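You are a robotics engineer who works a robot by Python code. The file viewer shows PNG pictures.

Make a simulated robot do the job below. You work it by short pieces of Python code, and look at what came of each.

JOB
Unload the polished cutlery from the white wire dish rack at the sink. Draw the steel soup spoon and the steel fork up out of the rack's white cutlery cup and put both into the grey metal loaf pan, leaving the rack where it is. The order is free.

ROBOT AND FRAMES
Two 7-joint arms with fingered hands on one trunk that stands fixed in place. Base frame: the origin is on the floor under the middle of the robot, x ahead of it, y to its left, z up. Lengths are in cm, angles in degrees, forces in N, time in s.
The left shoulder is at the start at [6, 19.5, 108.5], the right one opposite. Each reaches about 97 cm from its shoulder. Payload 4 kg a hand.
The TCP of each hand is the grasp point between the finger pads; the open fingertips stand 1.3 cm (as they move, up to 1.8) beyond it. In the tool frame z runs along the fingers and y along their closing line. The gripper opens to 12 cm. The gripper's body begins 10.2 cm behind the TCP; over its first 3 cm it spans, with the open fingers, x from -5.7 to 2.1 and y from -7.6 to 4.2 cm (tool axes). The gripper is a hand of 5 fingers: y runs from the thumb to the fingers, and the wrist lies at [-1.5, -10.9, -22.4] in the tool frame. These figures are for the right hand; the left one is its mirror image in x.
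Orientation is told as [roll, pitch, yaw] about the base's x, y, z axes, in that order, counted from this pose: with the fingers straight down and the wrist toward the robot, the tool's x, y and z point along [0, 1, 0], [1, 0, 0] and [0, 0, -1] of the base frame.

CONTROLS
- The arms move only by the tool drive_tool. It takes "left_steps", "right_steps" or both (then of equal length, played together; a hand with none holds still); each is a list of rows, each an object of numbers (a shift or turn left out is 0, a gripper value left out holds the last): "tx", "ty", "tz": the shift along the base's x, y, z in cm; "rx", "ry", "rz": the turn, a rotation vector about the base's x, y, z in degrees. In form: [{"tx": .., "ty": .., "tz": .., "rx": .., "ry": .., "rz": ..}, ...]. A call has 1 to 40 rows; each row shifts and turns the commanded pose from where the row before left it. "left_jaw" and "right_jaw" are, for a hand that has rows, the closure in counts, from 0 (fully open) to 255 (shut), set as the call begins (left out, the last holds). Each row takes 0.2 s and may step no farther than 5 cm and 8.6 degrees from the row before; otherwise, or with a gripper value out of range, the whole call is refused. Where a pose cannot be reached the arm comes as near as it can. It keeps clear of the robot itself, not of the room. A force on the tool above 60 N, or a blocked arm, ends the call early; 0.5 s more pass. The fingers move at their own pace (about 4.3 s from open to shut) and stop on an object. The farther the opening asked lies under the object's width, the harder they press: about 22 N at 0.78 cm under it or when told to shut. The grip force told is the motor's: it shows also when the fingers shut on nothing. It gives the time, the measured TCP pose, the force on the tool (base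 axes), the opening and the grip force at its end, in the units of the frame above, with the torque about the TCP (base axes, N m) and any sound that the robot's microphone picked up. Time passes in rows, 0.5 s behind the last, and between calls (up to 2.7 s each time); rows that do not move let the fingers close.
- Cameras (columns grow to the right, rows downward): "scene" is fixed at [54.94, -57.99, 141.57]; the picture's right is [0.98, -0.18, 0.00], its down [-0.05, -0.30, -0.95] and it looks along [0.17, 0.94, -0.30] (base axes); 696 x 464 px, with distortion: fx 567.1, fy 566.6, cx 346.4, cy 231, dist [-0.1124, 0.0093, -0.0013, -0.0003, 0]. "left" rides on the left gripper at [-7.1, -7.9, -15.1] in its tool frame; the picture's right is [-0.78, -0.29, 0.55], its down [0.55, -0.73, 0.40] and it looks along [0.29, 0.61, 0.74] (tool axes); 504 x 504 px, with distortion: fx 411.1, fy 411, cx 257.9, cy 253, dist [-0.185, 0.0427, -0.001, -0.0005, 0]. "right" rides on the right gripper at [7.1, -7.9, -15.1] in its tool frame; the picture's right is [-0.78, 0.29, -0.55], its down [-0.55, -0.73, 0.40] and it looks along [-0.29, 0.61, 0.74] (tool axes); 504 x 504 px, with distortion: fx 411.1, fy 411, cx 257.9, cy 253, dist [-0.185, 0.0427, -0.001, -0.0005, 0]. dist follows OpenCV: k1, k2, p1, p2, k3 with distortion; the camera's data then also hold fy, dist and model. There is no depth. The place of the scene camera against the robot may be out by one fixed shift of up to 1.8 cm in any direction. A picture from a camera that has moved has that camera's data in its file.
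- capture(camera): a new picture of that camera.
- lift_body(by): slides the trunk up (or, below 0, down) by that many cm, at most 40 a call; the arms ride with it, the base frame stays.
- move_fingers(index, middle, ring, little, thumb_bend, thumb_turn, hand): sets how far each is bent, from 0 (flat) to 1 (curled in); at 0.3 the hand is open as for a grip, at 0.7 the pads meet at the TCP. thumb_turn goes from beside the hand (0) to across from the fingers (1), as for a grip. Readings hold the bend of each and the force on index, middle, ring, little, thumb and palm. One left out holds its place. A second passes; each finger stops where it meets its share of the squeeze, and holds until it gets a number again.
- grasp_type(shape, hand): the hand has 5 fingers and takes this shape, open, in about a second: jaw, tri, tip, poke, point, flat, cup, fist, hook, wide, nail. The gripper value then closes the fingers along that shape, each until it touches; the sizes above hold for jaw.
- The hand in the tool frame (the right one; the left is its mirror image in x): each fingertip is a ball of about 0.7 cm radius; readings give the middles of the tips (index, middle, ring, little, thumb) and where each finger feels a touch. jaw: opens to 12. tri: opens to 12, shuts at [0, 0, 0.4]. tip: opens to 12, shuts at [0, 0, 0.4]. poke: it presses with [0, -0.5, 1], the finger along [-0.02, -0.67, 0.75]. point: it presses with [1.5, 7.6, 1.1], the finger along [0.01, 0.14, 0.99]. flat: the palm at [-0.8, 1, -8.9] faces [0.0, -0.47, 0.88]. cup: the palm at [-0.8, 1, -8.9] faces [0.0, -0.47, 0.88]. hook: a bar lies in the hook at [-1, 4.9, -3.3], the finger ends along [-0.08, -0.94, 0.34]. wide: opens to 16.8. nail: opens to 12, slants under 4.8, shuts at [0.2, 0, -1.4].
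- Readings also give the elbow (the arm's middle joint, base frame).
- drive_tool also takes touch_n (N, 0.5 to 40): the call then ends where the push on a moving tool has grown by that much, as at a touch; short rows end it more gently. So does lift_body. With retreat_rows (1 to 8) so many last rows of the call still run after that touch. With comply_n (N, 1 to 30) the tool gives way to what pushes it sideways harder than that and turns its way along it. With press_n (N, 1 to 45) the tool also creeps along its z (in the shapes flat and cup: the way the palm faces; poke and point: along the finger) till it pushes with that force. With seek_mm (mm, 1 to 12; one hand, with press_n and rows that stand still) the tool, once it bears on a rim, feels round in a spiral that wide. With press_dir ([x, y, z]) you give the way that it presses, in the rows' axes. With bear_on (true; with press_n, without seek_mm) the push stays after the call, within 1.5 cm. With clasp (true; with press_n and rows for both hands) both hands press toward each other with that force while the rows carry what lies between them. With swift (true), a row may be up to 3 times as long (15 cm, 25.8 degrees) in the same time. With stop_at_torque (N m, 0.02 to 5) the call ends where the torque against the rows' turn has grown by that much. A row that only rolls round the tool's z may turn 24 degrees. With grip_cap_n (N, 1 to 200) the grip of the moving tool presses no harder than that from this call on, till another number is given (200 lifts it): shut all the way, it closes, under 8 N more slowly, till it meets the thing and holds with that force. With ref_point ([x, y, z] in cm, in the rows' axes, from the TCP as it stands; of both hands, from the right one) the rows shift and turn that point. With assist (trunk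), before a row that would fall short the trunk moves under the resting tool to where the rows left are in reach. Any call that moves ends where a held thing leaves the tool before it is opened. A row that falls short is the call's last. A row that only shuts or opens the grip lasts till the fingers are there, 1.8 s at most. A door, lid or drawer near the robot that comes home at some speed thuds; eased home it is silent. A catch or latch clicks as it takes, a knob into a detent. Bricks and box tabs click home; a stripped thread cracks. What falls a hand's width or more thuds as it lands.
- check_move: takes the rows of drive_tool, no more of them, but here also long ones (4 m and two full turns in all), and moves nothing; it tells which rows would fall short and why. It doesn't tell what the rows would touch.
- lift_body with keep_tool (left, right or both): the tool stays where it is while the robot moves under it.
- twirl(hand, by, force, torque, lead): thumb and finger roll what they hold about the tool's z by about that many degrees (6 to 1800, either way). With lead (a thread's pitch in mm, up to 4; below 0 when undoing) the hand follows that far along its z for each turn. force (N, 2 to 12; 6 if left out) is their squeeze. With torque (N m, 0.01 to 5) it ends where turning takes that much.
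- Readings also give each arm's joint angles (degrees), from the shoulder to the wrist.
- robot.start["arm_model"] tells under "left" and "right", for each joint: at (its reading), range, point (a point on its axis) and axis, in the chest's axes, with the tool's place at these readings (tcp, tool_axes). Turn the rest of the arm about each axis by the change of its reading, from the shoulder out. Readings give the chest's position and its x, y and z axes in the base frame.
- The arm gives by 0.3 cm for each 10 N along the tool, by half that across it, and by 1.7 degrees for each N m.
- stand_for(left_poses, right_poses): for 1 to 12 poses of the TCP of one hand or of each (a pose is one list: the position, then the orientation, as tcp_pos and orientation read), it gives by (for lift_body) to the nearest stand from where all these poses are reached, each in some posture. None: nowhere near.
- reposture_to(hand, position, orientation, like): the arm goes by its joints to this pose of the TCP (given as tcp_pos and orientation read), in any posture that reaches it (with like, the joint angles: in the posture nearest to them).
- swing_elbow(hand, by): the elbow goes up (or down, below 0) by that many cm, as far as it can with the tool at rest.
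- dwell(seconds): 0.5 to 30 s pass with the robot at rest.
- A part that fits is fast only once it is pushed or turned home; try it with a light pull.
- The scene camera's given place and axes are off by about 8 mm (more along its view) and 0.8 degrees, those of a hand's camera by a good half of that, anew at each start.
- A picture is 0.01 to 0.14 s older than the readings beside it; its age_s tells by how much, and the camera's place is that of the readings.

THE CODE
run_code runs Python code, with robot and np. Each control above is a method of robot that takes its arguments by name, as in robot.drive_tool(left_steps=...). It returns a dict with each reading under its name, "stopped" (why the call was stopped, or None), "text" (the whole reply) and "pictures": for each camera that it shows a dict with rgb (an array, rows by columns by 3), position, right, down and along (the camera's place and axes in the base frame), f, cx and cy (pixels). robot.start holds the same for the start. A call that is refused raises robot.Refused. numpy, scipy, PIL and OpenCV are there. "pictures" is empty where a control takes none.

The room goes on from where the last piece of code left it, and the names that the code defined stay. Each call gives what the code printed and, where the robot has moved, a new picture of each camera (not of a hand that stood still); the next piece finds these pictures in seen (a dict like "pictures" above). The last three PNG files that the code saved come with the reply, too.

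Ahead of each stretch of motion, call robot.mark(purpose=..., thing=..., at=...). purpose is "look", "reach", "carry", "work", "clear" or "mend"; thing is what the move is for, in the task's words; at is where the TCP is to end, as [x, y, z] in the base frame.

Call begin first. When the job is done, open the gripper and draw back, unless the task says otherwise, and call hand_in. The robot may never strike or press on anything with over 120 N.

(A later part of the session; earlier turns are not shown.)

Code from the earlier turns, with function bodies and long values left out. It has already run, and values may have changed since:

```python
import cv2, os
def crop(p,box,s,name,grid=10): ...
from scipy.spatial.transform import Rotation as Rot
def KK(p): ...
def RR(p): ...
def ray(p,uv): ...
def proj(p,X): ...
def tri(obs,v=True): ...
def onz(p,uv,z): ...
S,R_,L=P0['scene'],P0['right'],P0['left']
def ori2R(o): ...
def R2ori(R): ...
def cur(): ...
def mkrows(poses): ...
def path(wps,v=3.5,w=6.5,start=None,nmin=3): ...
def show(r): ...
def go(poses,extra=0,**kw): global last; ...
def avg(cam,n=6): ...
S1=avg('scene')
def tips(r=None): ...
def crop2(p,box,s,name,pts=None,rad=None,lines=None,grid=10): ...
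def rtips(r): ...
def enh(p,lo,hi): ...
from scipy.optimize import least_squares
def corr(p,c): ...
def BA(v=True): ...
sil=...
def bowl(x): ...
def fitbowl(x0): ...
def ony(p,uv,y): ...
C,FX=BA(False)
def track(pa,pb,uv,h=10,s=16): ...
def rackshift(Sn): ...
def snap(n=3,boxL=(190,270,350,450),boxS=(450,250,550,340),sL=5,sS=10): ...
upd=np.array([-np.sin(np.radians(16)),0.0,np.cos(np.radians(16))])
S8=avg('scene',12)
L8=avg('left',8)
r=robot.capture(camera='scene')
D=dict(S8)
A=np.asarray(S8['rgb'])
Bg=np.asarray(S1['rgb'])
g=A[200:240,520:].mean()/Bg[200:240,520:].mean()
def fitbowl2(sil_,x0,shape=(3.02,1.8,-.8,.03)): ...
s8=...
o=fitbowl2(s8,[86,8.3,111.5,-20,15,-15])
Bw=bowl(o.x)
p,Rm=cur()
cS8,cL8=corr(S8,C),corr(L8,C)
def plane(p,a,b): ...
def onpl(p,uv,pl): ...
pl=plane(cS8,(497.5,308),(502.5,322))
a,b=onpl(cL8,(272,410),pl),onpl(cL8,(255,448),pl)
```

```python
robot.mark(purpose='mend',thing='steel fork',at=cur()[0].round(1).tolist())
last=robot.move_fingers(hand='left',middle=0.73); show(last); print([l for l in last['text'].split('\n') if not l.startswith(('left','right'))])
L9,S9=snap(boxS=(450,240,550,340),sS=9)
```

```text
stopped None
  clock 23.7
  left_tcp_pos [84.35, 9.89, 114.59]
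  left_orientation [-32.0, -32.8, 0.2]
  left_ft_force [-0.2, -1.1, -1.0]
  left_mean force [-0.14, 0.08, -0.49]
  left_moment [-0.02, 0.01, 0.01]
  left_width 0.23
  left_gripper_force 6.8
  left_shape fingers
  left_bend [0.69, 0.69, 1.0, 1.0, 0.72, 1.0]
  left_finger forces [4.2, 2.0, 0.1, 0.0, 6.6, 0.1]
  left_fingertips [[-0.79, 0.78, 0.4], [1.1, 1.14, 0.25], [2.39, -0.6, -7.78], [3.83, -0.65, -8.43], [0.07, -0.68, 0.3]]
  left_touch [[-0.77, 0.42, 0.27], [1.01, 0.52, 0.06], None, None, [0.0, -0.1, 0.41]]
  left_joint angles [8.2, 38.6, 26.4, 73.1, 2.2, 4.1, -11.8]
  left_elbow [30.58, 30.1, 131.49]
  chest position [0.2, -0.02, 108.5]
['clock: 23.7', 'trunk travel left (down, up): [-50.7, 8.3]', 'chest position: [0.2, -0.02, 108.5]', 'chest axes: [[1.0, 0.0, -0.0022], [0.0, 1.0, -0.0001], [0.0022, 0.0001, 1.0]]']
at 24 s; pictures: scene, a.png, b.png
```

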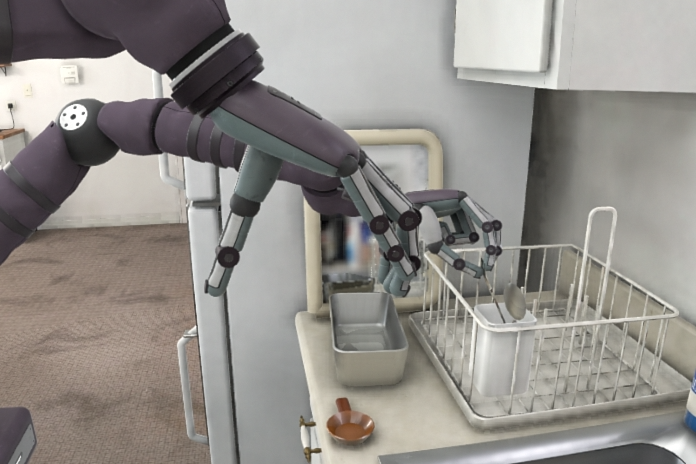

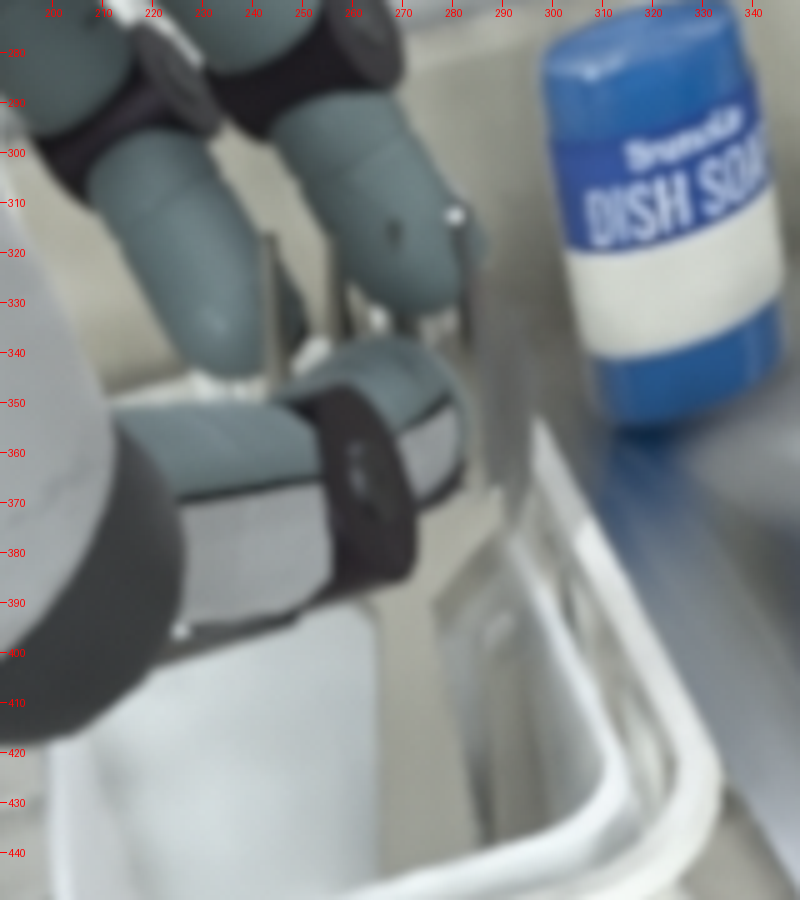

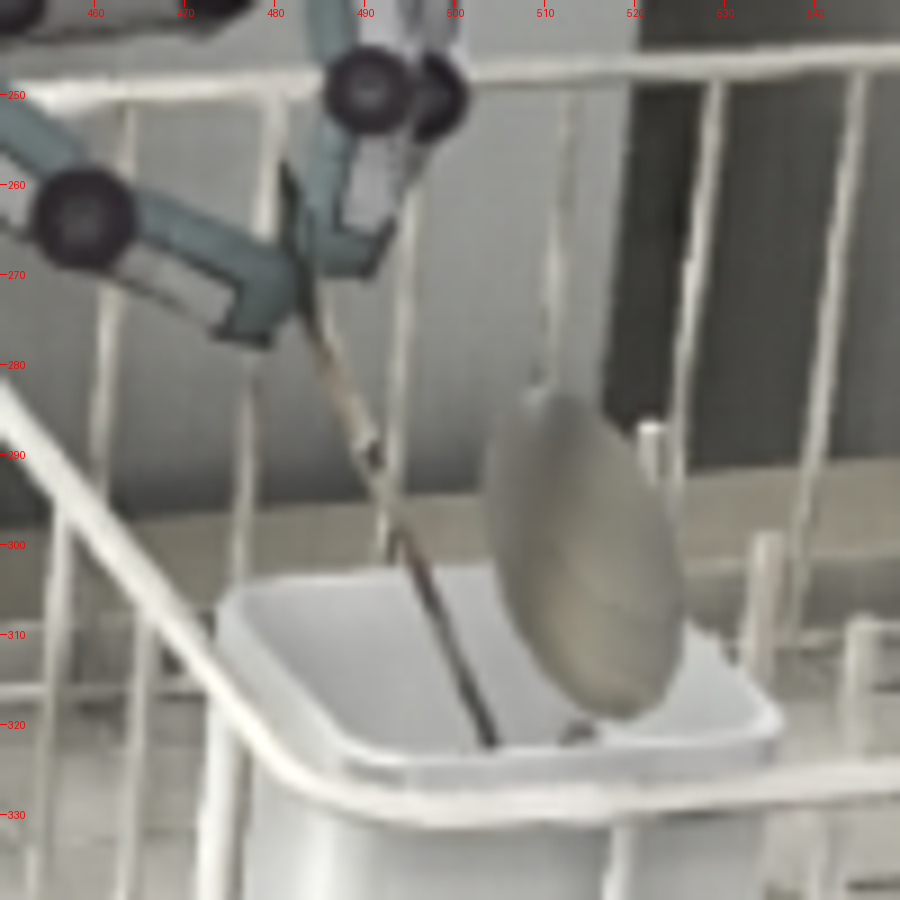

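```python
p,Rm=cur()
upd=np.array([-0.41,0.02,0.912])
tgt=p+13.5*upd
robot.mark(purpose='carry',thing='steel fork',at=tgt.round(1).tolist())
go(path([(tgt,Rm)],v=1.2),grip_cap_n=16)
L10,S10=snap(boxL=(190,270,370,504),sL=4,boxS=(400,160,560,340),sS=5); rackshift(S10)
```

```text
stopped None
  clock 27.3
  left_tcp_pos [79.06, 10.16, 126.78]
  left_orientation [-31.9, -32.9, 0.1]
  left_ft_force [0.0, 0.3, 0.5]
  left_moment [0.02, -0.01, 0.03]
  left_width 0.23
  left_gripper_force 6.0
  left_shape fingers
  left_bend [0.7, 0.7, 1.0, 1.0, 0.71, 1.0]
  left_finger forces [4.0, 1.9, 0.0, 0.1, 6.3, 0.1]
  left_fingertips [[-0.66, 0.8, 0.43], [1.23, 1.06, 0.05], [2.39, -0.6, -7.78], [3.83, -0.65, -8.43], [0.07, -0.68, 0.3]]
  left_touch [[-0.74, 0.3, 0.29], [1.12, 0.51, 0.1], None, None, [0.02, -0.07, 0.46]]
  left_joint angles [-2.5, 24.7, 15.5, 75.3, 2.7, 12.8, -1.9]
  left_elbow [24.06, 28.26, 137.49]
  chest position [0.17, -0.02, 108.5]
(497, 329) [-10.75   0.  ] 0.9 [ 86.52   7.06 106.5 ] [-1.46  0.28  0.  ]
(428, 254) [-1.  1.] 0.77 [ 86.91  39.01 106.2 ] [-0.36 -0.51  0.  ]
(572, 243) [0.25 1.25] 0.93 [118.02  40.14 106.3 ] [-0.39 -0.74  0.  ]
(679, 310) [-4.25  2.75] 0.74 [116.79   7.38 106.4 ] [-1.37 -0.7   0.  ]
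(610, 207) [-8.    1.25] 0.96 [104.45  11.13 122.  ] [-1.63 -0.46  0.  ]
(478, 419) [-0.75  0.25] 0.82 [84.14  5.13 93.5 ] [-0.13 -0.03  0.  ]
(411, 317) [-0.25  0.  ] 0.96 [84.  38.6 93.5] [-0.05  0.01  0.  ]
at 27 s; pictures: scene, left, a.png, b.png
```

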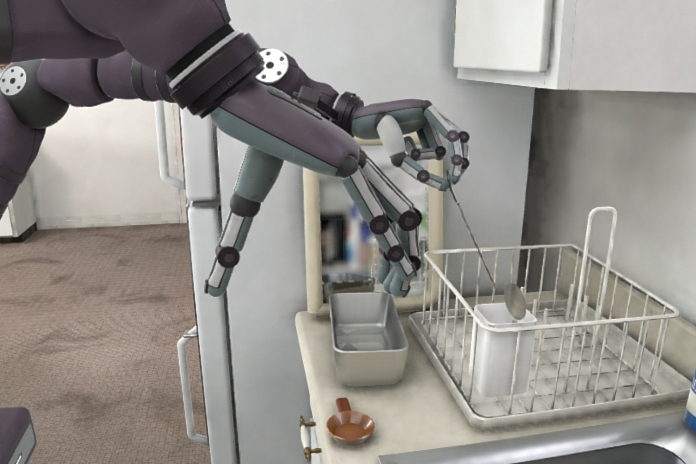

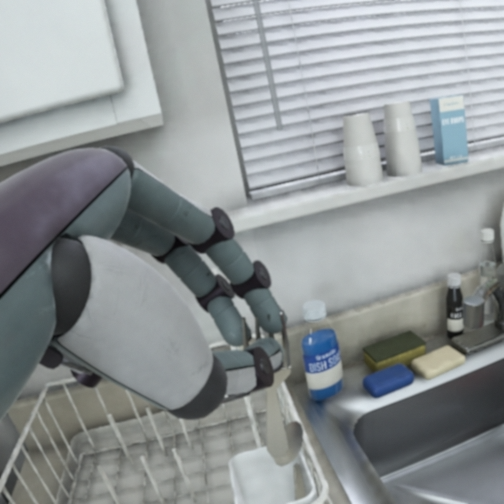

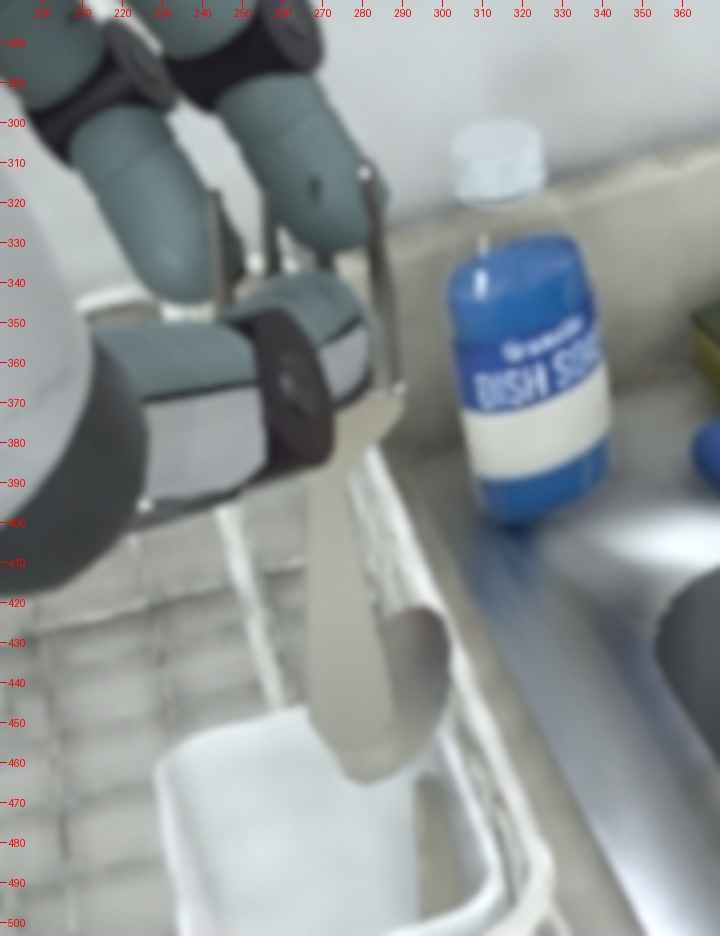

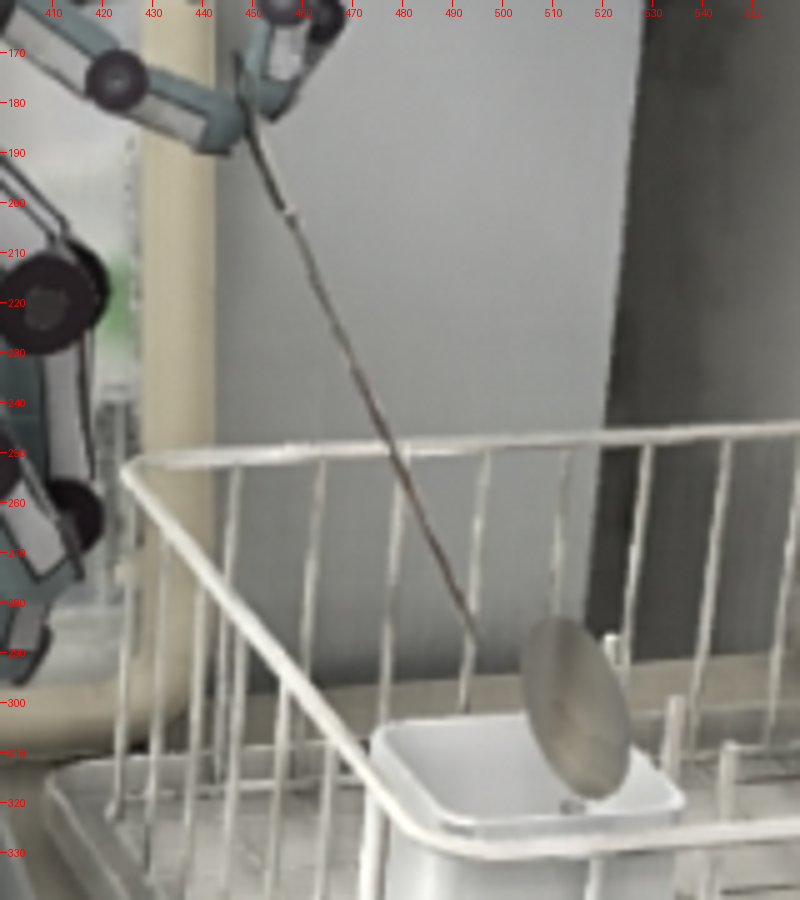

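```python
cL10,cS10=corr(L10,C),corr(S10,C); p,Rm=cur()
E=tri([(cL10,(281,465)),(cS10,(495.5,289.5))])
t1=tri([(cL10,(243,317)),(cS10,(446.5,170))])
t4=tri([(cL10,(280.5,312.5)),(cS10,(447.5,174))])
Et,t1t,t4t=[(X-p)@Rm for X in(E,t1,t4)]; Ht=(t1t+t4t)/2
print(Et,t1t,t4t,np.linalg.norm(Et-Ht))
cS=corr(S1,C); zr=98.45
rim=np.array([onz(cS,uv,zr) for uv in [(335.5,349.5),(405.5,347.5),(390,293),(331,294)]]); print(rim)
ends=[onz(cS,uv,zr) for uv in[(371,351),(361,292.5)]]; print('ends',ends,np.linalg.norm(ends[1]-ends[0]))
sides=[onz(cS,uv,zr) for uv in[(331,320),(399.5,320)]]; print(sides)
PC=rim.mean(0); pv=(rim[2]+rim[3]-rim[0]-rim[1]); pv/=np.linalg.norm(pv); pu=np.array([pv[1],-pv[0],0]); PM=np.array([pu,pv,[0,0,1]]).T; PC[2]=0
pan=lambda X:(np.array(X)-PC)@PM
print(PC,pv,pan(rim),pan(ends),pan(sides))
print('floor',pan([onz(cS,uv,91.9) for uv in[(338,326),(382,325)]]),pan([onz(corr(L,C),uv,91.9) for uv in[(252,236),(348,179)]]),pan([onz(cS,uv,91.7) for uv in[(345,385),(398,383),(371,385)]]))
print(onz(corr(L,C),(408,198),93.5),onz(cS,(341,398),93.5))
```

```text
[ 87.01  10.15 110.83] [[-1.0, -3.6], [-1.6, 1.4]]
[ 79.27  10.84 128.07] [[0.6, 2.2], [0.4, -0.7]]
[ 78.84   9.18 127.93] [[1.0, 3.1], [0.6, -1.0]]
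[ 9.34 -1.99 15.05] [ 0.06  0.88 -1.18] [-1.41  0.44 -0.41] 18.92964713330987
[[66.14 19.64 98.45]
 [77.03 18.41 98.45]
 [79.89 39.61 98.45]
 [68.66 41.   98.45]]
ends [array([71.47, 18.26, 98.45]), array([74.45, 40.77, 98.45])] 22.712293758434708
[array([67.  , 29.96, 98.45]), array([78.64, 27.98, 98.45])]
[72.93 29.66  0.  ] [0.13 0.99 0.  ] [[ -5.48 -10.8   98.45]
 [  5.48 -10.66  98.45]
 [  5.66  10.74  98.45]
 [ -5.66  10.71  98.45]] [[ -0.02 -11.5   98.45]
 [  0.11  11.21  98.45]] [[-5.93 -0.45 98.45]
 [ 5.87 -0.95 98.45]]
floor [[-4.34 10.19 91.9 ]
 [ 4.23 10.26 91.9 ]] [[ 4.34 10.11 91.9 ]
 [ 4.64 -8.83 91.9 ]] [[ -3.95 -10.33  91.7 ]
 [  4.62 -10.14  91.7 ]
 [  0.21 -10.51  91.7 ]]
[65.8  14.94 93.5 ] [66.03 13.76 93.5 ]
at 27 s; pictures: none, as the robot has not moved
```

```python
J={}
for n,a,b in [('iDIP',(261,275),(457,160)),('iPIP',(223,222),(452,136)),('tIP',(262,365),(423,175.5)),('tMCP',(205,380),(398,160)),('iMCP',(120,155),(428,104))]:
    J[n]=(tri([(cL10,a),(cS10,b)])-p)@Rm; print(n,J[n])
crop2(cS10,(360,90,490,200),7,'a.png')
```

```text
[ 80.08   9.51 129.55] [[0.3, 1.1], [0.2, -0.4]]
iDIP [-1.49  2.36 -1.16]
[ 79.68  10.69 132.46] [[0.6, 2.1], [0.2, -0.7]]
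iPIP [-1.9   3.61 -4.04]
[ 76.13  10.81 127.42] [[0.6, 2.1], [0.4, -0.6]]
tIP [-0.57 -2.11 -2.15]
[ 73.39  12.9  129.2 ] [[1.5, 5.6], [0.8, -1.1]]
tMCP [-0.37 -3.44 -5.79]
[ 77.34  13.82 136.21] [[0.9, 2.5], [0.0, -0.7]]
iMCP [-1.57  3.68 -9.45]
at 27 s; pictures: a.png
```

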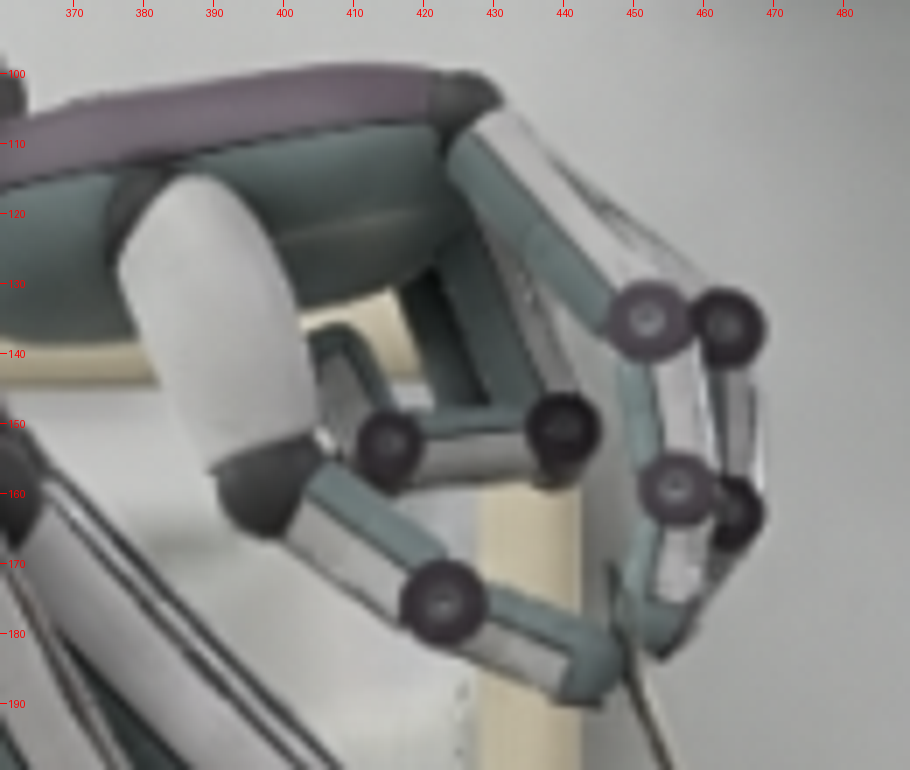

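```python
yawp=-np.degrees(np.arctan2(pv[0],pv[1])); print(yawp)
W=lambda u,v,z: PC+PM@np.array([u,v,z])
Rp=lambda phi,pit=-4,dy=0: ori2R([phi,pit,yawp+dy])
ps=path([(np.array([73.5,16,122.5]),ori2R([-8,-15,-3])),(W(-0.5,-6.5,103.3),Rp(28))],v=2.5,w=5)
for q,Rq in ps: print(q,q+Rq@Et,pan(q+Rq@Et))
ps2=ps+[(W(-0.6,-8.5,94.6),Rp(0))]
print(robot.check_move(left_steps=mkrows(ps2))['text'])
```

```text
-7.200935703979695
[ 79.06  10.16 126.78] [ 87.01  10.15 110.83] [ 16.41 -17.6  110.83]
[ 78.67  10.49 126.74] [ 86.28  10.85 110.62] [ 15.6  -16.99 110.62]
[ 77.89  11.15 126.56] [ 84.81  12.27 110.17] [ 13.96 -15.77 110.17]
[ 76.77  12.12 126.1 ] [ 82.65  14.38 109.43] [ 11.55 -13.94 109.43]
[ 75.73  13.08 125.43] [ 80.62  16.49 108.64] [  9.28 -12.11 108.64]
[ 74.83  14.02 124.61] [ 78.83  18.58 107.85] [  7.24 -10.26 107.85]
[ 74.09  14.94 123.68] [ 77.35  20.64 107.11] [  5.52  -8.4  107.11]
[ 73.57  15.84 122.69] [ 76.29  22.66 106.44] [  4.21  -6.53 106.44]
[ 73.21  16.72 121.56] [ 75.55  24.65 105.76] [  3.22  -4.65 105.76]
[ 72.88  17.59 120.13] [ 74.85  26.6  104.87] [  2.29  -2.8  104.87]
[ 72.58  18.45 118.41] [ 74.22  28.51 103.79] [  1.42  -0.99 103.79]
[ 72.31  19.29 116.43] [ 73.65  30.37 102.53] [  0.62   0.79 102.53]
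[ 72.08  20.12 114.2 ] [ 73.15  32.17 101.11] [ -0.09   2.52 101.11]
[ 71.88  20.93 111.75] [72.75 33.91 99.56] [-0.71  4.19 99.56]
[ 71.74  21.73 109.1 ] [72.45 35.57 97.89] [-1.22  5.8  97.89]
[ 71.65  22.51 106.28] [72.26 37.15 96.12] [-1.61  7.34 96.12]
[ 71.62  23.03 104.31] [72.19 38.15 94.9 ] [-1.79  8.33 94.9 ]
[ 71.62  23.28 103.3 ] [72.19 38.64 94.28] [-1.87  8.81 94.28]
every row is in reach
left fingertips at the last pose, as now bent (base frame): [[72.0, 20.5, 94.3], [72.5, 22.3, 94.6], [70.4, 23.8, 102.4], [70.5, 25.2, 103.0], [70.6, 21.4, 94.3]]
at 27 s; pictures: scene
```

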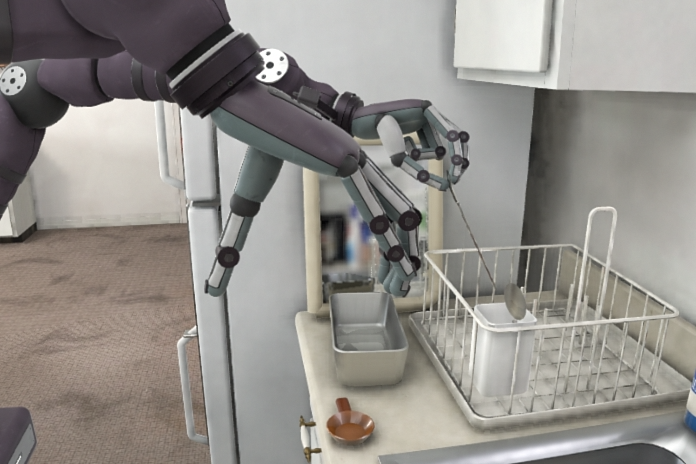

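```python
robot.mark(purpose='carry',thing='steel fork',at=W(-0.6,-8.5,94.6).round(1).tolist())
go(ps)
L11,S11=snap(boxL=(0,200,380,504),sL=3,boxS=(310,250,430,400),sS=6)
p,Rm=cur(); print(proj(corr(S11,C),[p+Rm@Et,p+Rm@Ht]),proj(corr(L11,C),[p+Rm@Et,p+Rm@Ht]))
```

```text
stopped None
  clock 31.1
  left_tcp_pos [71.62, 23.06, 103.48]
  left_orientation [27.7, -3.9, -7.5]
  left_ft_force [-0.4, 0.1, -1.2]
  left_moment [0.0, 0.02, 0.02]
  left_width 0.17
  left_gripper_force 6.0
  left_shape fingers
  left_bend [0.7, 0.7, 1.0, 1.0, 0.71, 1.0]
  left_finger forces [4.1, 2.0, 0.1, 0.1, 5.9, 0.0]
  left_fingertips [[-0.66, 0.8, 0.43], [1.23, 1.06, 0.05], [2.39, -0.6, -7.78], [3.83, -0.65, -8.43], [0.07, -0.68, 0.3]]
  left_touch [[-0.66, 0.32, 0.35], [0.99, 0.53, 0.22], None, None, [0.01, -0.14, 0.31]]
  left_joint angles [-46.7, 38.7, -48.4, 103.9, -65.9, 15.6, 51.2]
  left_elbow [24.2, 13.76, 138.42]
  chest position [0.27, -0.04, 108.4]
[[351.85 317.93]
 [370.59 308.37]] [[277.51 461.92]
 [258.18 317.37]]
at 31 s; pictures: scene, left, a.png, b.png
```

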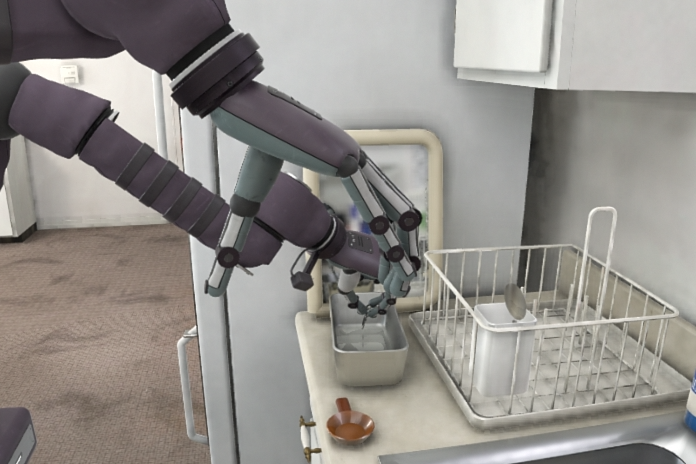

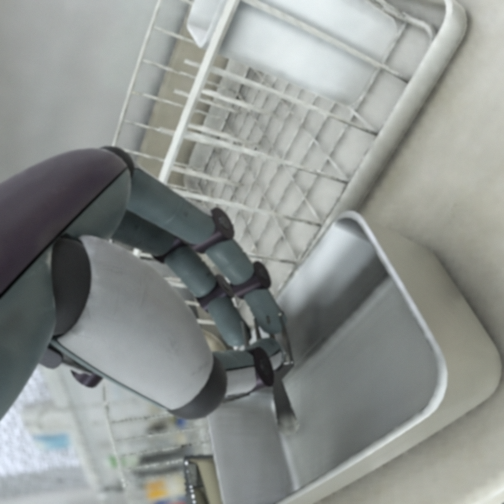

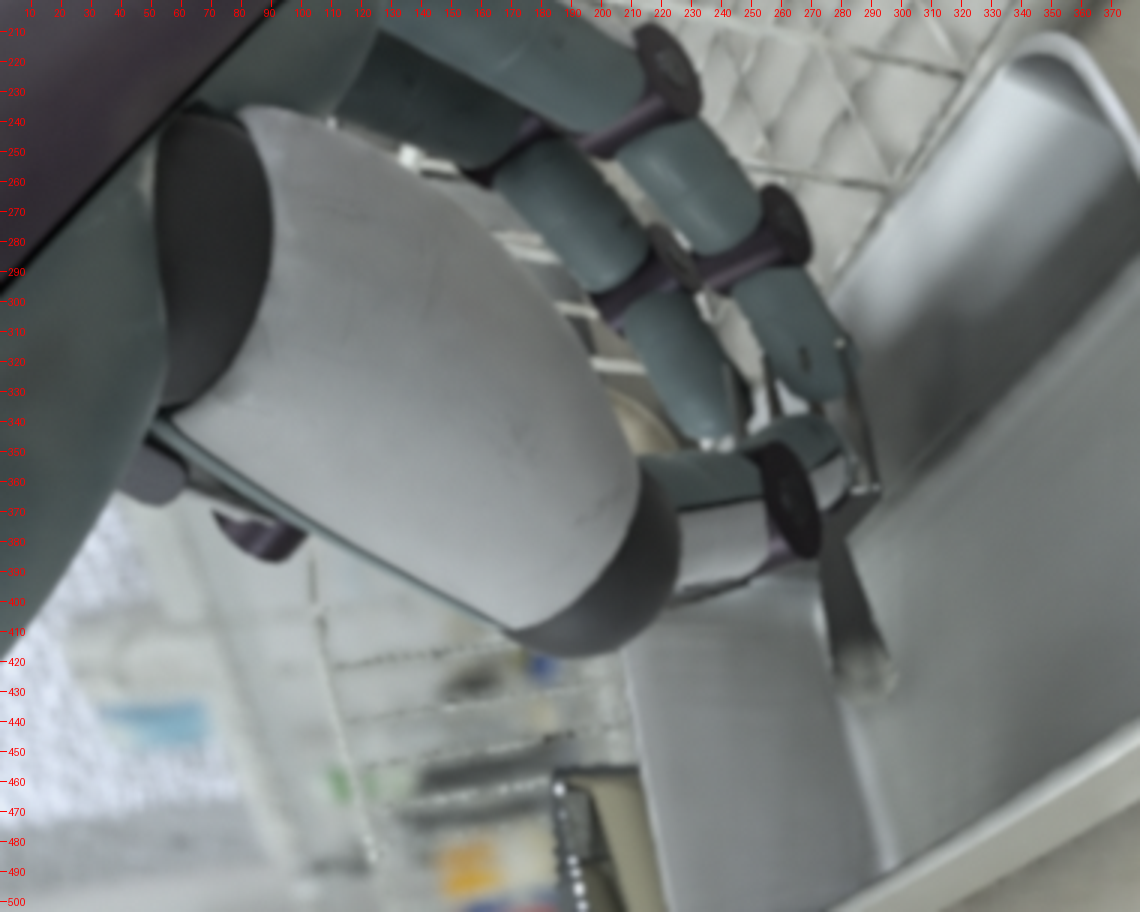

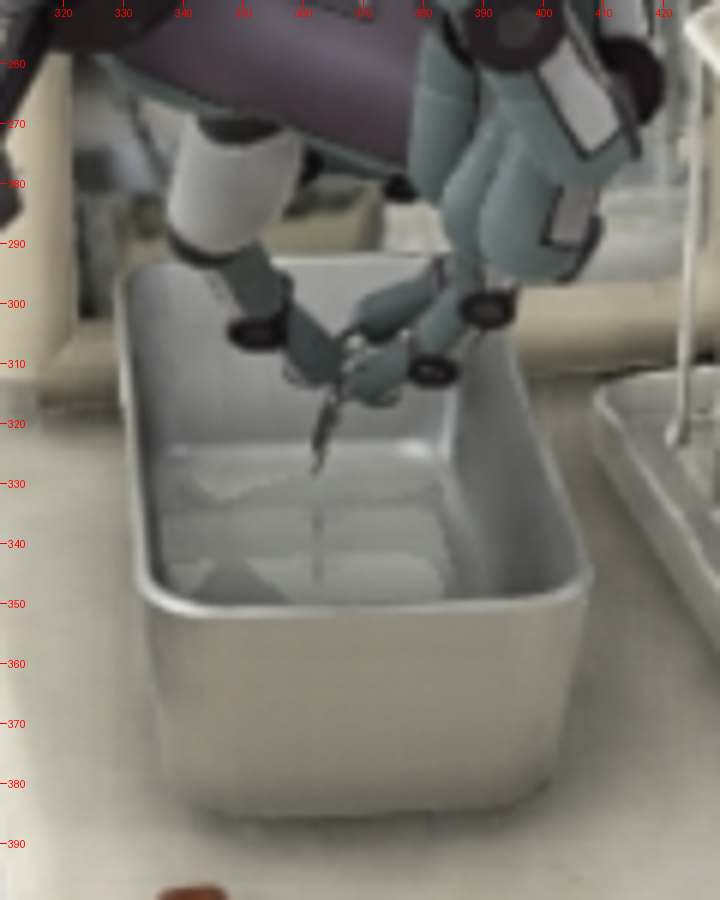

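```python
cL11,cS11=corr(L11,C),corr(S11,C)
E=tri([(cL11,(289,434)),(cS11,(362,325))]); print(pan(E),(E-p)@Rm,np.linalg.norm(E-p))
o,d=ray(cL11,(289,434)); ts=np.linspace(20,50,3001); X=o+ts[:,None]*d; i=np.argmin(abs(np.linalg.norm(X-p,axis=1)-17.85)); print('by length',pan(X[i]),proj(cS11,X[i]))
print('rim from hand cam',pan([onz(cL11,uv,98.45) for uv in[(400,285),(425,327),(350,214),(436,405),(350,459),(310,260),(215,460)]]))
print('floor far edge',pan([onz(cL11,uv,91.9) for uv in[(290,475),(340,320)]]))
tri([(cL11,(352,214)),(cS11,(405.5,347.5))]);tri([(cL11,(438,400)),(cS11,(335.5,349.5))])
print([track(S1,S11,uv,6,4) for uv in[(336,349),(404,347),(345,384)]])
```

```text
[73.92 36.95 93.42] [[-0.3, -0.1], [-0.1, 0.1]]
[ 0.07  7.35 93.42] [ 7.78 -0.22 15.45] 17.30165887910461
by length [ 0.21  7.78 93.09] [[362.44 325.68]]
rim from hand cam [[ -0.28 -11.46  98.45]
 [ -2.67 -11.52  98.45]
 [  5.17 -10.97  98.45]
 [ -5.66 -10.23  98.45]
 [ -5.63  -4.22  98.45]
 [  5.47  -6.87  98.45]
 [ -0.33  11.27  98.45]]
floor far edge [[-2.37 11.02 91.9 ]
 [ 5.54 -1.24 91.9 ]]
[76.86 18.18 98.41] [[-3.3, -0.9], [-0.6, 1.0]]
[66.24 20.21 98.13] [[0.2, 0.2], [0.1, -0.0]]
[(array([0., 0.]), 1.0), (array([ 0.75, -0.25]), 0.95), (array([0., 0.]), 0.99)]
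at 31 s; pictures: none, as the robot has not moved
```

```python
p,Rm=cur(); off=np.array([0,0,0.35])
wps=[]
for sg,phi in[(35.5,27),(28,20),(20,12),(12,4),(5,-1)]:
    Rq=Rp(phi,-3); c=W(-0.5,8.6-17.25*np.cos(np.radians(sg)),92.45+17.25*np.sin(np.radians(sg)))
    wps.append((c-Rq@off,Rq)); print(pan(wps[-1][0]),pan(wps[-1][0]+Rq@[-2,3.6,-4]),pan(wps[-1][0]+Rq@[-1.6,2.4,-1.2]))
ps=path(wps,v=1.0,w=3.5); print(len(ps))
robot.mark(purpose='carry',thing='steel fork',at=wps[-1][0].round(1).tolist())
go(ps,touch_n=4)
L12,S12=snap(boxL=(100,200,420,504),sL=3,boxS=(310,270,430,400),sS=6)
print(pan(cur()[0]),[track(S1,S12,uv,6,4) for uv in[(345,384),(398,382)]])
```

```text
[ -0.52  -5.6  102.78] [  2.94  -9.2  105.62] [  1.86  -7.57 103.25]
[ -0.52  -6.75 100.88] [  2.92 -10.   104.14] [  1.85  -8.66 101.58]
[-0.52 -7.68 98.69] [  2.89 -10.47 102.37] [ 1.83 -9.5  99.66]
[-0.52 -8.3  96.39] [  2.88 -10.57 100.42] [ 1.82 -9.98 97.59]
[-0.52 -8.58 94.3 ] [  2.87 -10.51  98.52] [  1.81 -10.16  95.65]
14
stopped None
  clock 35.8
  left_tcp_pos [71.38, 21.58, 94.15]
  left_orientation [-1.1, -2.6, -7.0]
  left_ft_force [-0.5, 0.4, -0.2]
  left_moment [0.03, 0.0, 0.02]
  left_width 0.22
  left_gripper_force 6.3
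  left_shape fingers
  left_bend [0.7, 0.7, 1.0, 1.0, 0.71, 1.0]
  left_finger forces [4.2, 2.0, 0.0, 0.1, 6.5, 0.0]
  left_fingertips [[-0.66, 0.8, 0.43], [1.25, 1.0, 0.14], [2.39, -0.6, -7.78], [3.83, -0.65, -8.43], [0.07, -0.68, 0.3]]
  left_touch [[-0.7, 0.26, 0.37], [1.23, 0.41, 0.17], None, None, [0.15, -0.12, 0.3]]
  left_joint angles [-10.3, 33.6, -10.9, 101.6, -47.1, 8.9, 34.0]
  left_elbow [28.08, 25.83, 135.19]
  chest position [0.23, -0.0, 108.41]
[-0.53 -8.21 94.15] [(array([-0.5,  0. ]), 0.99), (array([-0.25,  0.25]), 0.98)]
at 36 s; pictures: scene, left, a.png, b.png
```

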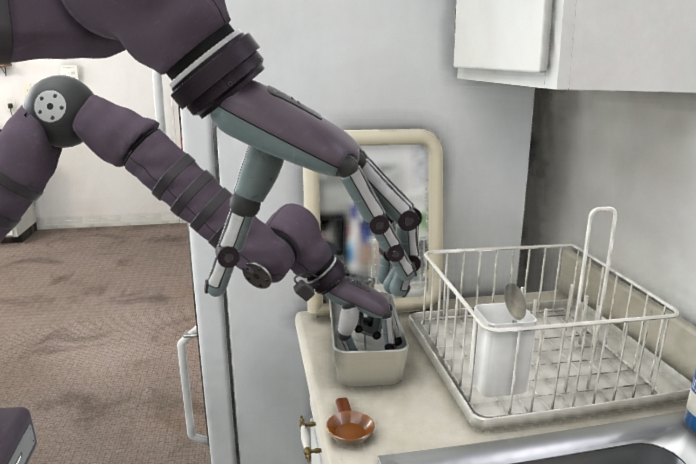

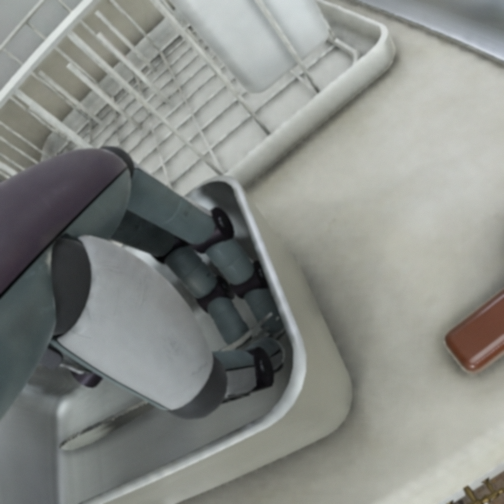

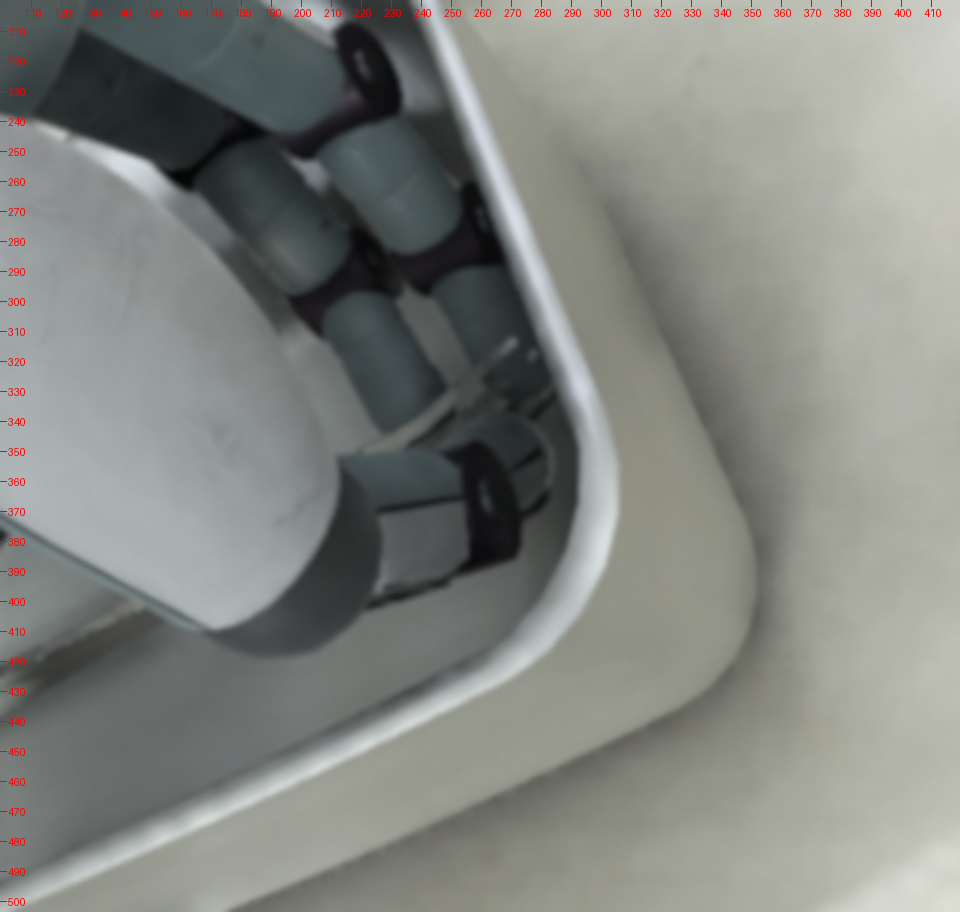

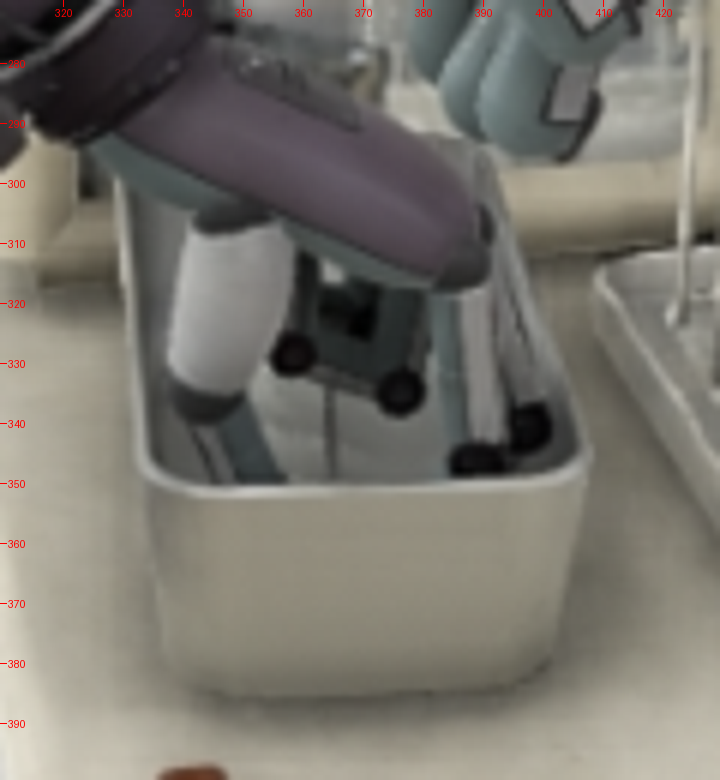

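```python
robot.mark(purpose='clear',thing='steel fork',at=cur()[0].round(1).tolist())
last=robot.move_fingers(hand='left',index=0.65,middle=0.65,thumb_bend=0.63); show(last); print([l for l in last['text'].split('\n') if not l.startswith(('left','right'))])
S13=avg('scene',8); S13['k']='s'; R13=avg('right',6); R13['k']='r'; L13=avg('left',3); L13['k']='l'
crop2(enh(S13,50,220),(490,272,545,332),15,'a.png',grid=5)
crop2(enh(R13,50,240),(30,0,130,60),10,'b.png',grid=5)
crop2(enh(L13,10,180),(0,200,360,504),3,'c.png',grid=20)
```

```text
stopped None
  clock 37.3
  left_tcp_pos [71.34, 21.47, 94.27]
  left_orientation [-1.1, -2.7, -7.5]
  left_ft_force [1.7, -0.6, 0.3]
  left_mean force [-0.46, -0.04, 0.27]
  left_moment [0.0, 0.13, -0.07]
  left_width 2.03
  left_gripper_force 8.0
  left_shape fingers
  left_bend [0.66, 0.64, 1.0, 1.0, 0.63, 1.0]
  left_finger forces [0.0, 7.6, 0.1, 0.0, 8.4, 0.0]
  left_fingertips [[-0.8, 1.48, 0.41], [1.23, 1.91, 0.23], [2.39, -0.6, -7.78], [3.83, -0.65, -8.43], [0.27, -2.02, 0.39]]
  left_touch [None, [1.3, 6.58, -3.55], None, None, [0.06, -4.45, -4.53]]
  left_joint angles [-9.5, 33.4, -10.0, 101.7, -47.1, 8.8, 33.3]
  left_elbow [28.03, 26.04, 135.43]
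  chest position [0.23, -0.02, 108.41]
['clock: 37.3', 'trunk travel left (down, up): [-50.7, 8.3]', 'chest position: [0.23, -0.02, 108.41]', 'chest axes: [[1.0, -0.0001, -0.002], [0.0001, 1.0, 0.0], [0.002, 0.0, 1.0]]']
at 37 s; pictures: scene, left, a.png, b.png, c.png
```

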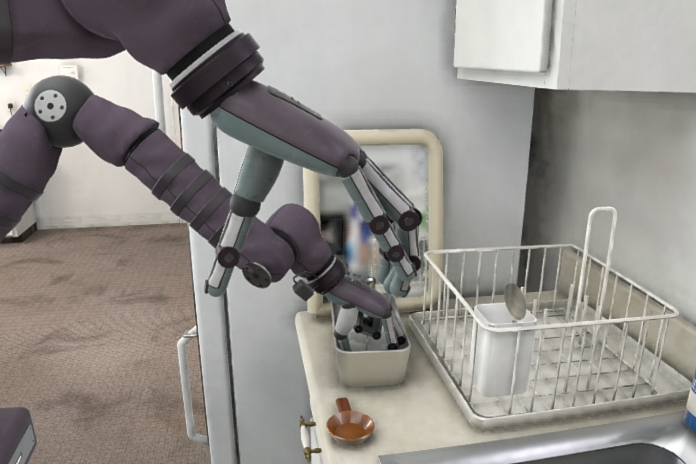

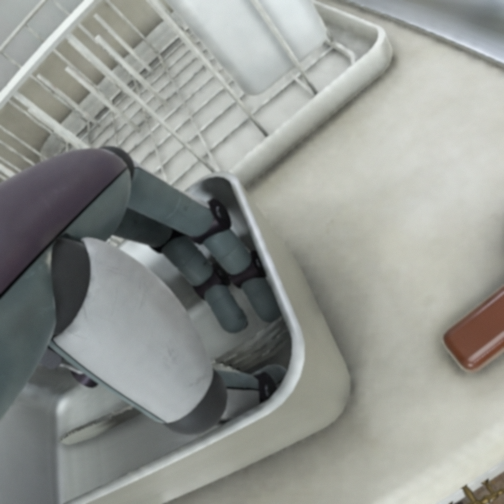

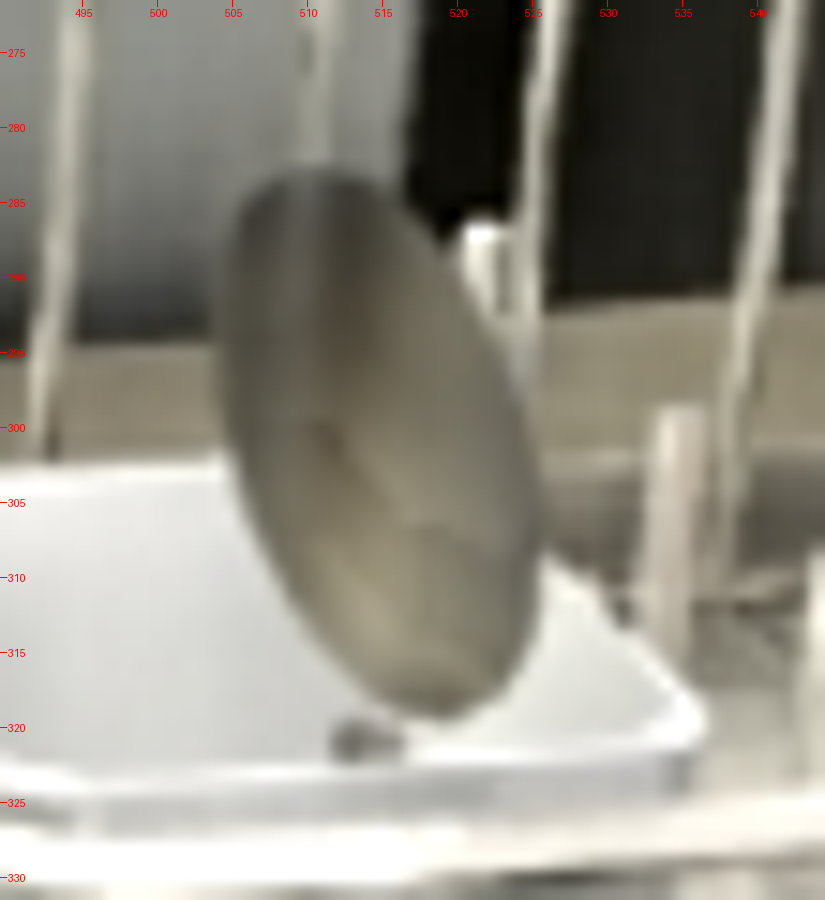

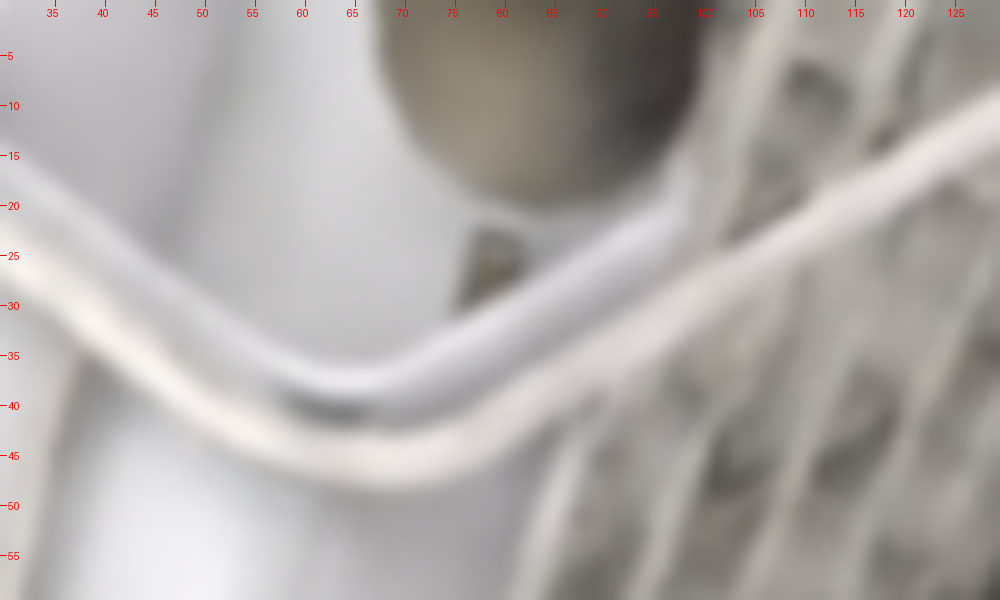

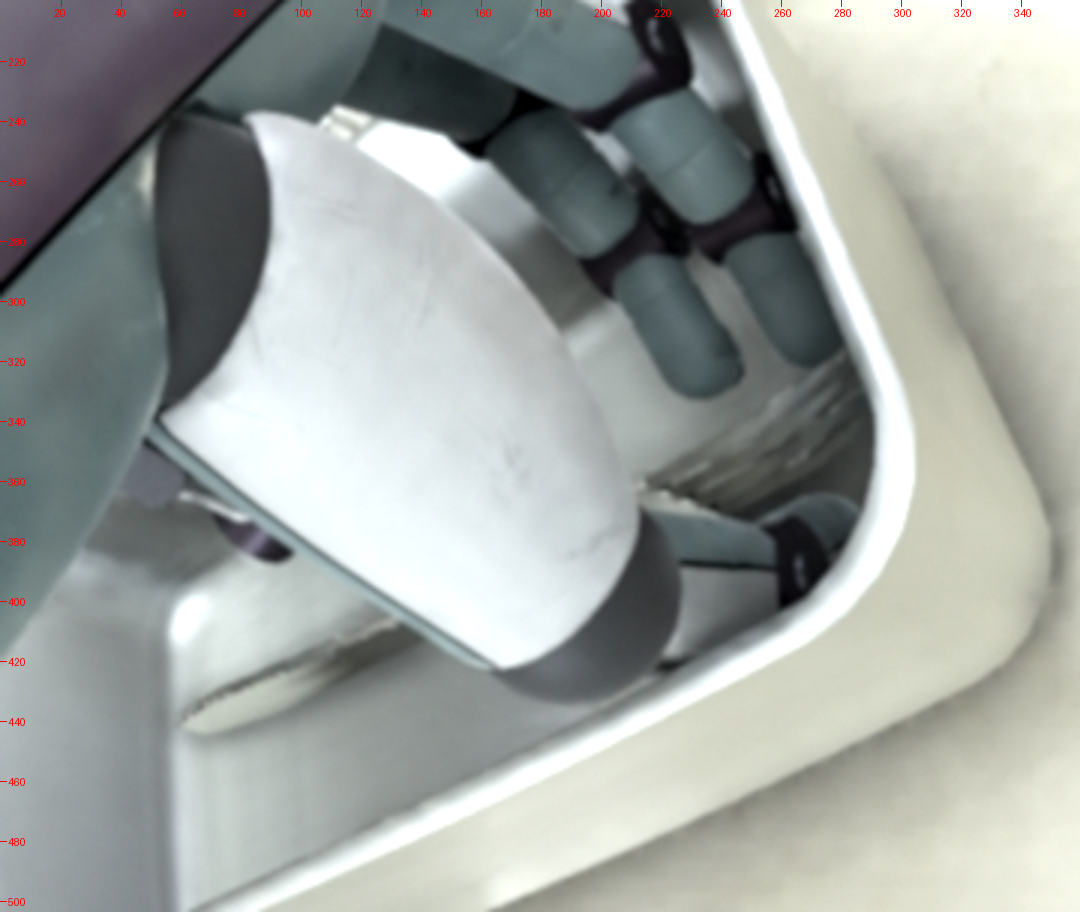

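```python
robot.mark(purpose='clear',thing='steel fork',at=cur()[0].round(1).tolist())
last=robot.move_fingers(hand='left',index=0.68,middle=0.69,thumb_bend=0.68); show(last)
s13={'S':(S13,[(510,282.6),(514.5,283.7),(518.5,287.5),(522,293),(524.5,300),(525.7,308),(525,314),(522,318.3),(518.5,319.6),(514,317.5),(509,312),(505.3,304),(503.6,295),(504,289),(506,284.7)]),
 'R':(R13,[(66.7,1),(68,9),(72,16),(78,19.7),(84,20.7),(91,19),(96.5,14.5),(99.5,8),(100,1)]),
 'L':(L10,[(287,425),(294,420.5),(300,424),(302,434),(301,446),(297,456)])}
outs=[]
for yaw in(-60,-30,20,50,80):
    o=fitbowl2(s13,[89.5,8,109.5,yaw,15,-5],shape=(2.85,1.8,-.8,.03)); outs.append(o); print(round(o.cost,1),o.x)
ob=min(outs,key=lambda o:o.cost); Bw=bowl(ob.x); Rb=Rot.from_euler('zxy',ob.x[3:6],degrees=True).as_matrix(); print(Rb)
cS13,cR13=corr(S13,C),corr(R13,C)
print('neck'); NK=tri([(cS13,(513.8,319.8)),(cR13,(79.5,22.5)),(cL10,(295,463))])
crop2(enh(cS13,50,220),(490,272,545,332),10,'a.png',lines=Bw[:3],grid=5)
crop2(enh(cR13,50,240),(30,0,130,60),7,'b.png',lines=Bw[:3],grid=5)
crop2(enh(cL10,50,220),(220,400,340,504),8,'c.png',lines=Bw[:3])
```

```text
stopped None
  clock 38.5
  left_tcp_pos [71.35, 21.5, 94.27]
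  left_orientation [-1.1, -3.0, -7.3]
  left_ft_force [0.7, 0.2, -0.1]
  left_mean force [0.11, 0.05, 0.21]
  left_moment [-0.02, -0.03, 0.03]
  left_width 0.24
  left_gripper_force 1.2
  left_shape fingers
  left_bend [0.68, 0.66, 1.0, 1.0, 0.7, 1.0]
  left_finger forces [1.3, 0.0, 0.1, 0.1, 1.4, 0.0]
  left_fingertips [[-0.52, 0.96, 0.47], [1.12, 1.36, 0.25], [2.39, -0.6, -7.78], [3.83, -0.65, -8.43], [-0.14, -0.76, 0.42]]
  left_touch [[-0.54, 0.39, 0.42], None, None, None, [-0.11, -0.08, 0.44]]
  left_joint angles [-10.0, 33.4, -10.6, 101.8, -47.1, 8.4, 33.6]
  left_elbow [28.08, 25.99, 135.29]
  chest position [0.22, -0.01, 108.41]
79.6 [ 90.45   8.76 109.08 -53.9   16.87 -23.09   3.83   1.27  -2.91   0.18
  -0.12  -2.29   6.68   1.24  -0.57   0.4 ]
34.6 [ 90.17   9.59 109.47  13.52  45.75   3.41   2.66   2.61  -0.8    0.21
  -0.58   0.66   0.44  -0.64  -0.04   0.07]
3.1 [ 89.67   8.81 109.71  29.83   1.64 -14.42   2.95   1.81  -0.87   0.01
  -0.35   0.46   0.48  -0.35  -0.09   0.1 ]
3.1 [ 89.67   8.81 109.71  29.83   1.65 -14.42   2.95   1.81  -0.87   0.01
  -0.35   0.46   0.48  -0.35  -0.09   0.1 ]
3.1 [ 89.67   8.81 109.71  29.83   1.65 -14.42   2.95   1.81  -0.87   0.01
  -0.35   0.46   0.48  -0.35  -0.09   0.1 ]
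[[ 0.84 -0.49 -0.25]
 [ 0.5   0.87 -0.03]
 [ 0.23 -0.1   0.97]]
neck
[ 89.84   8.62 106.97] [[0.7, -0.8], [-0.5, 0.8], [0.2, 0.5]]
at 39 s; pictures: scene, left, a.png, b.png, c.png
```

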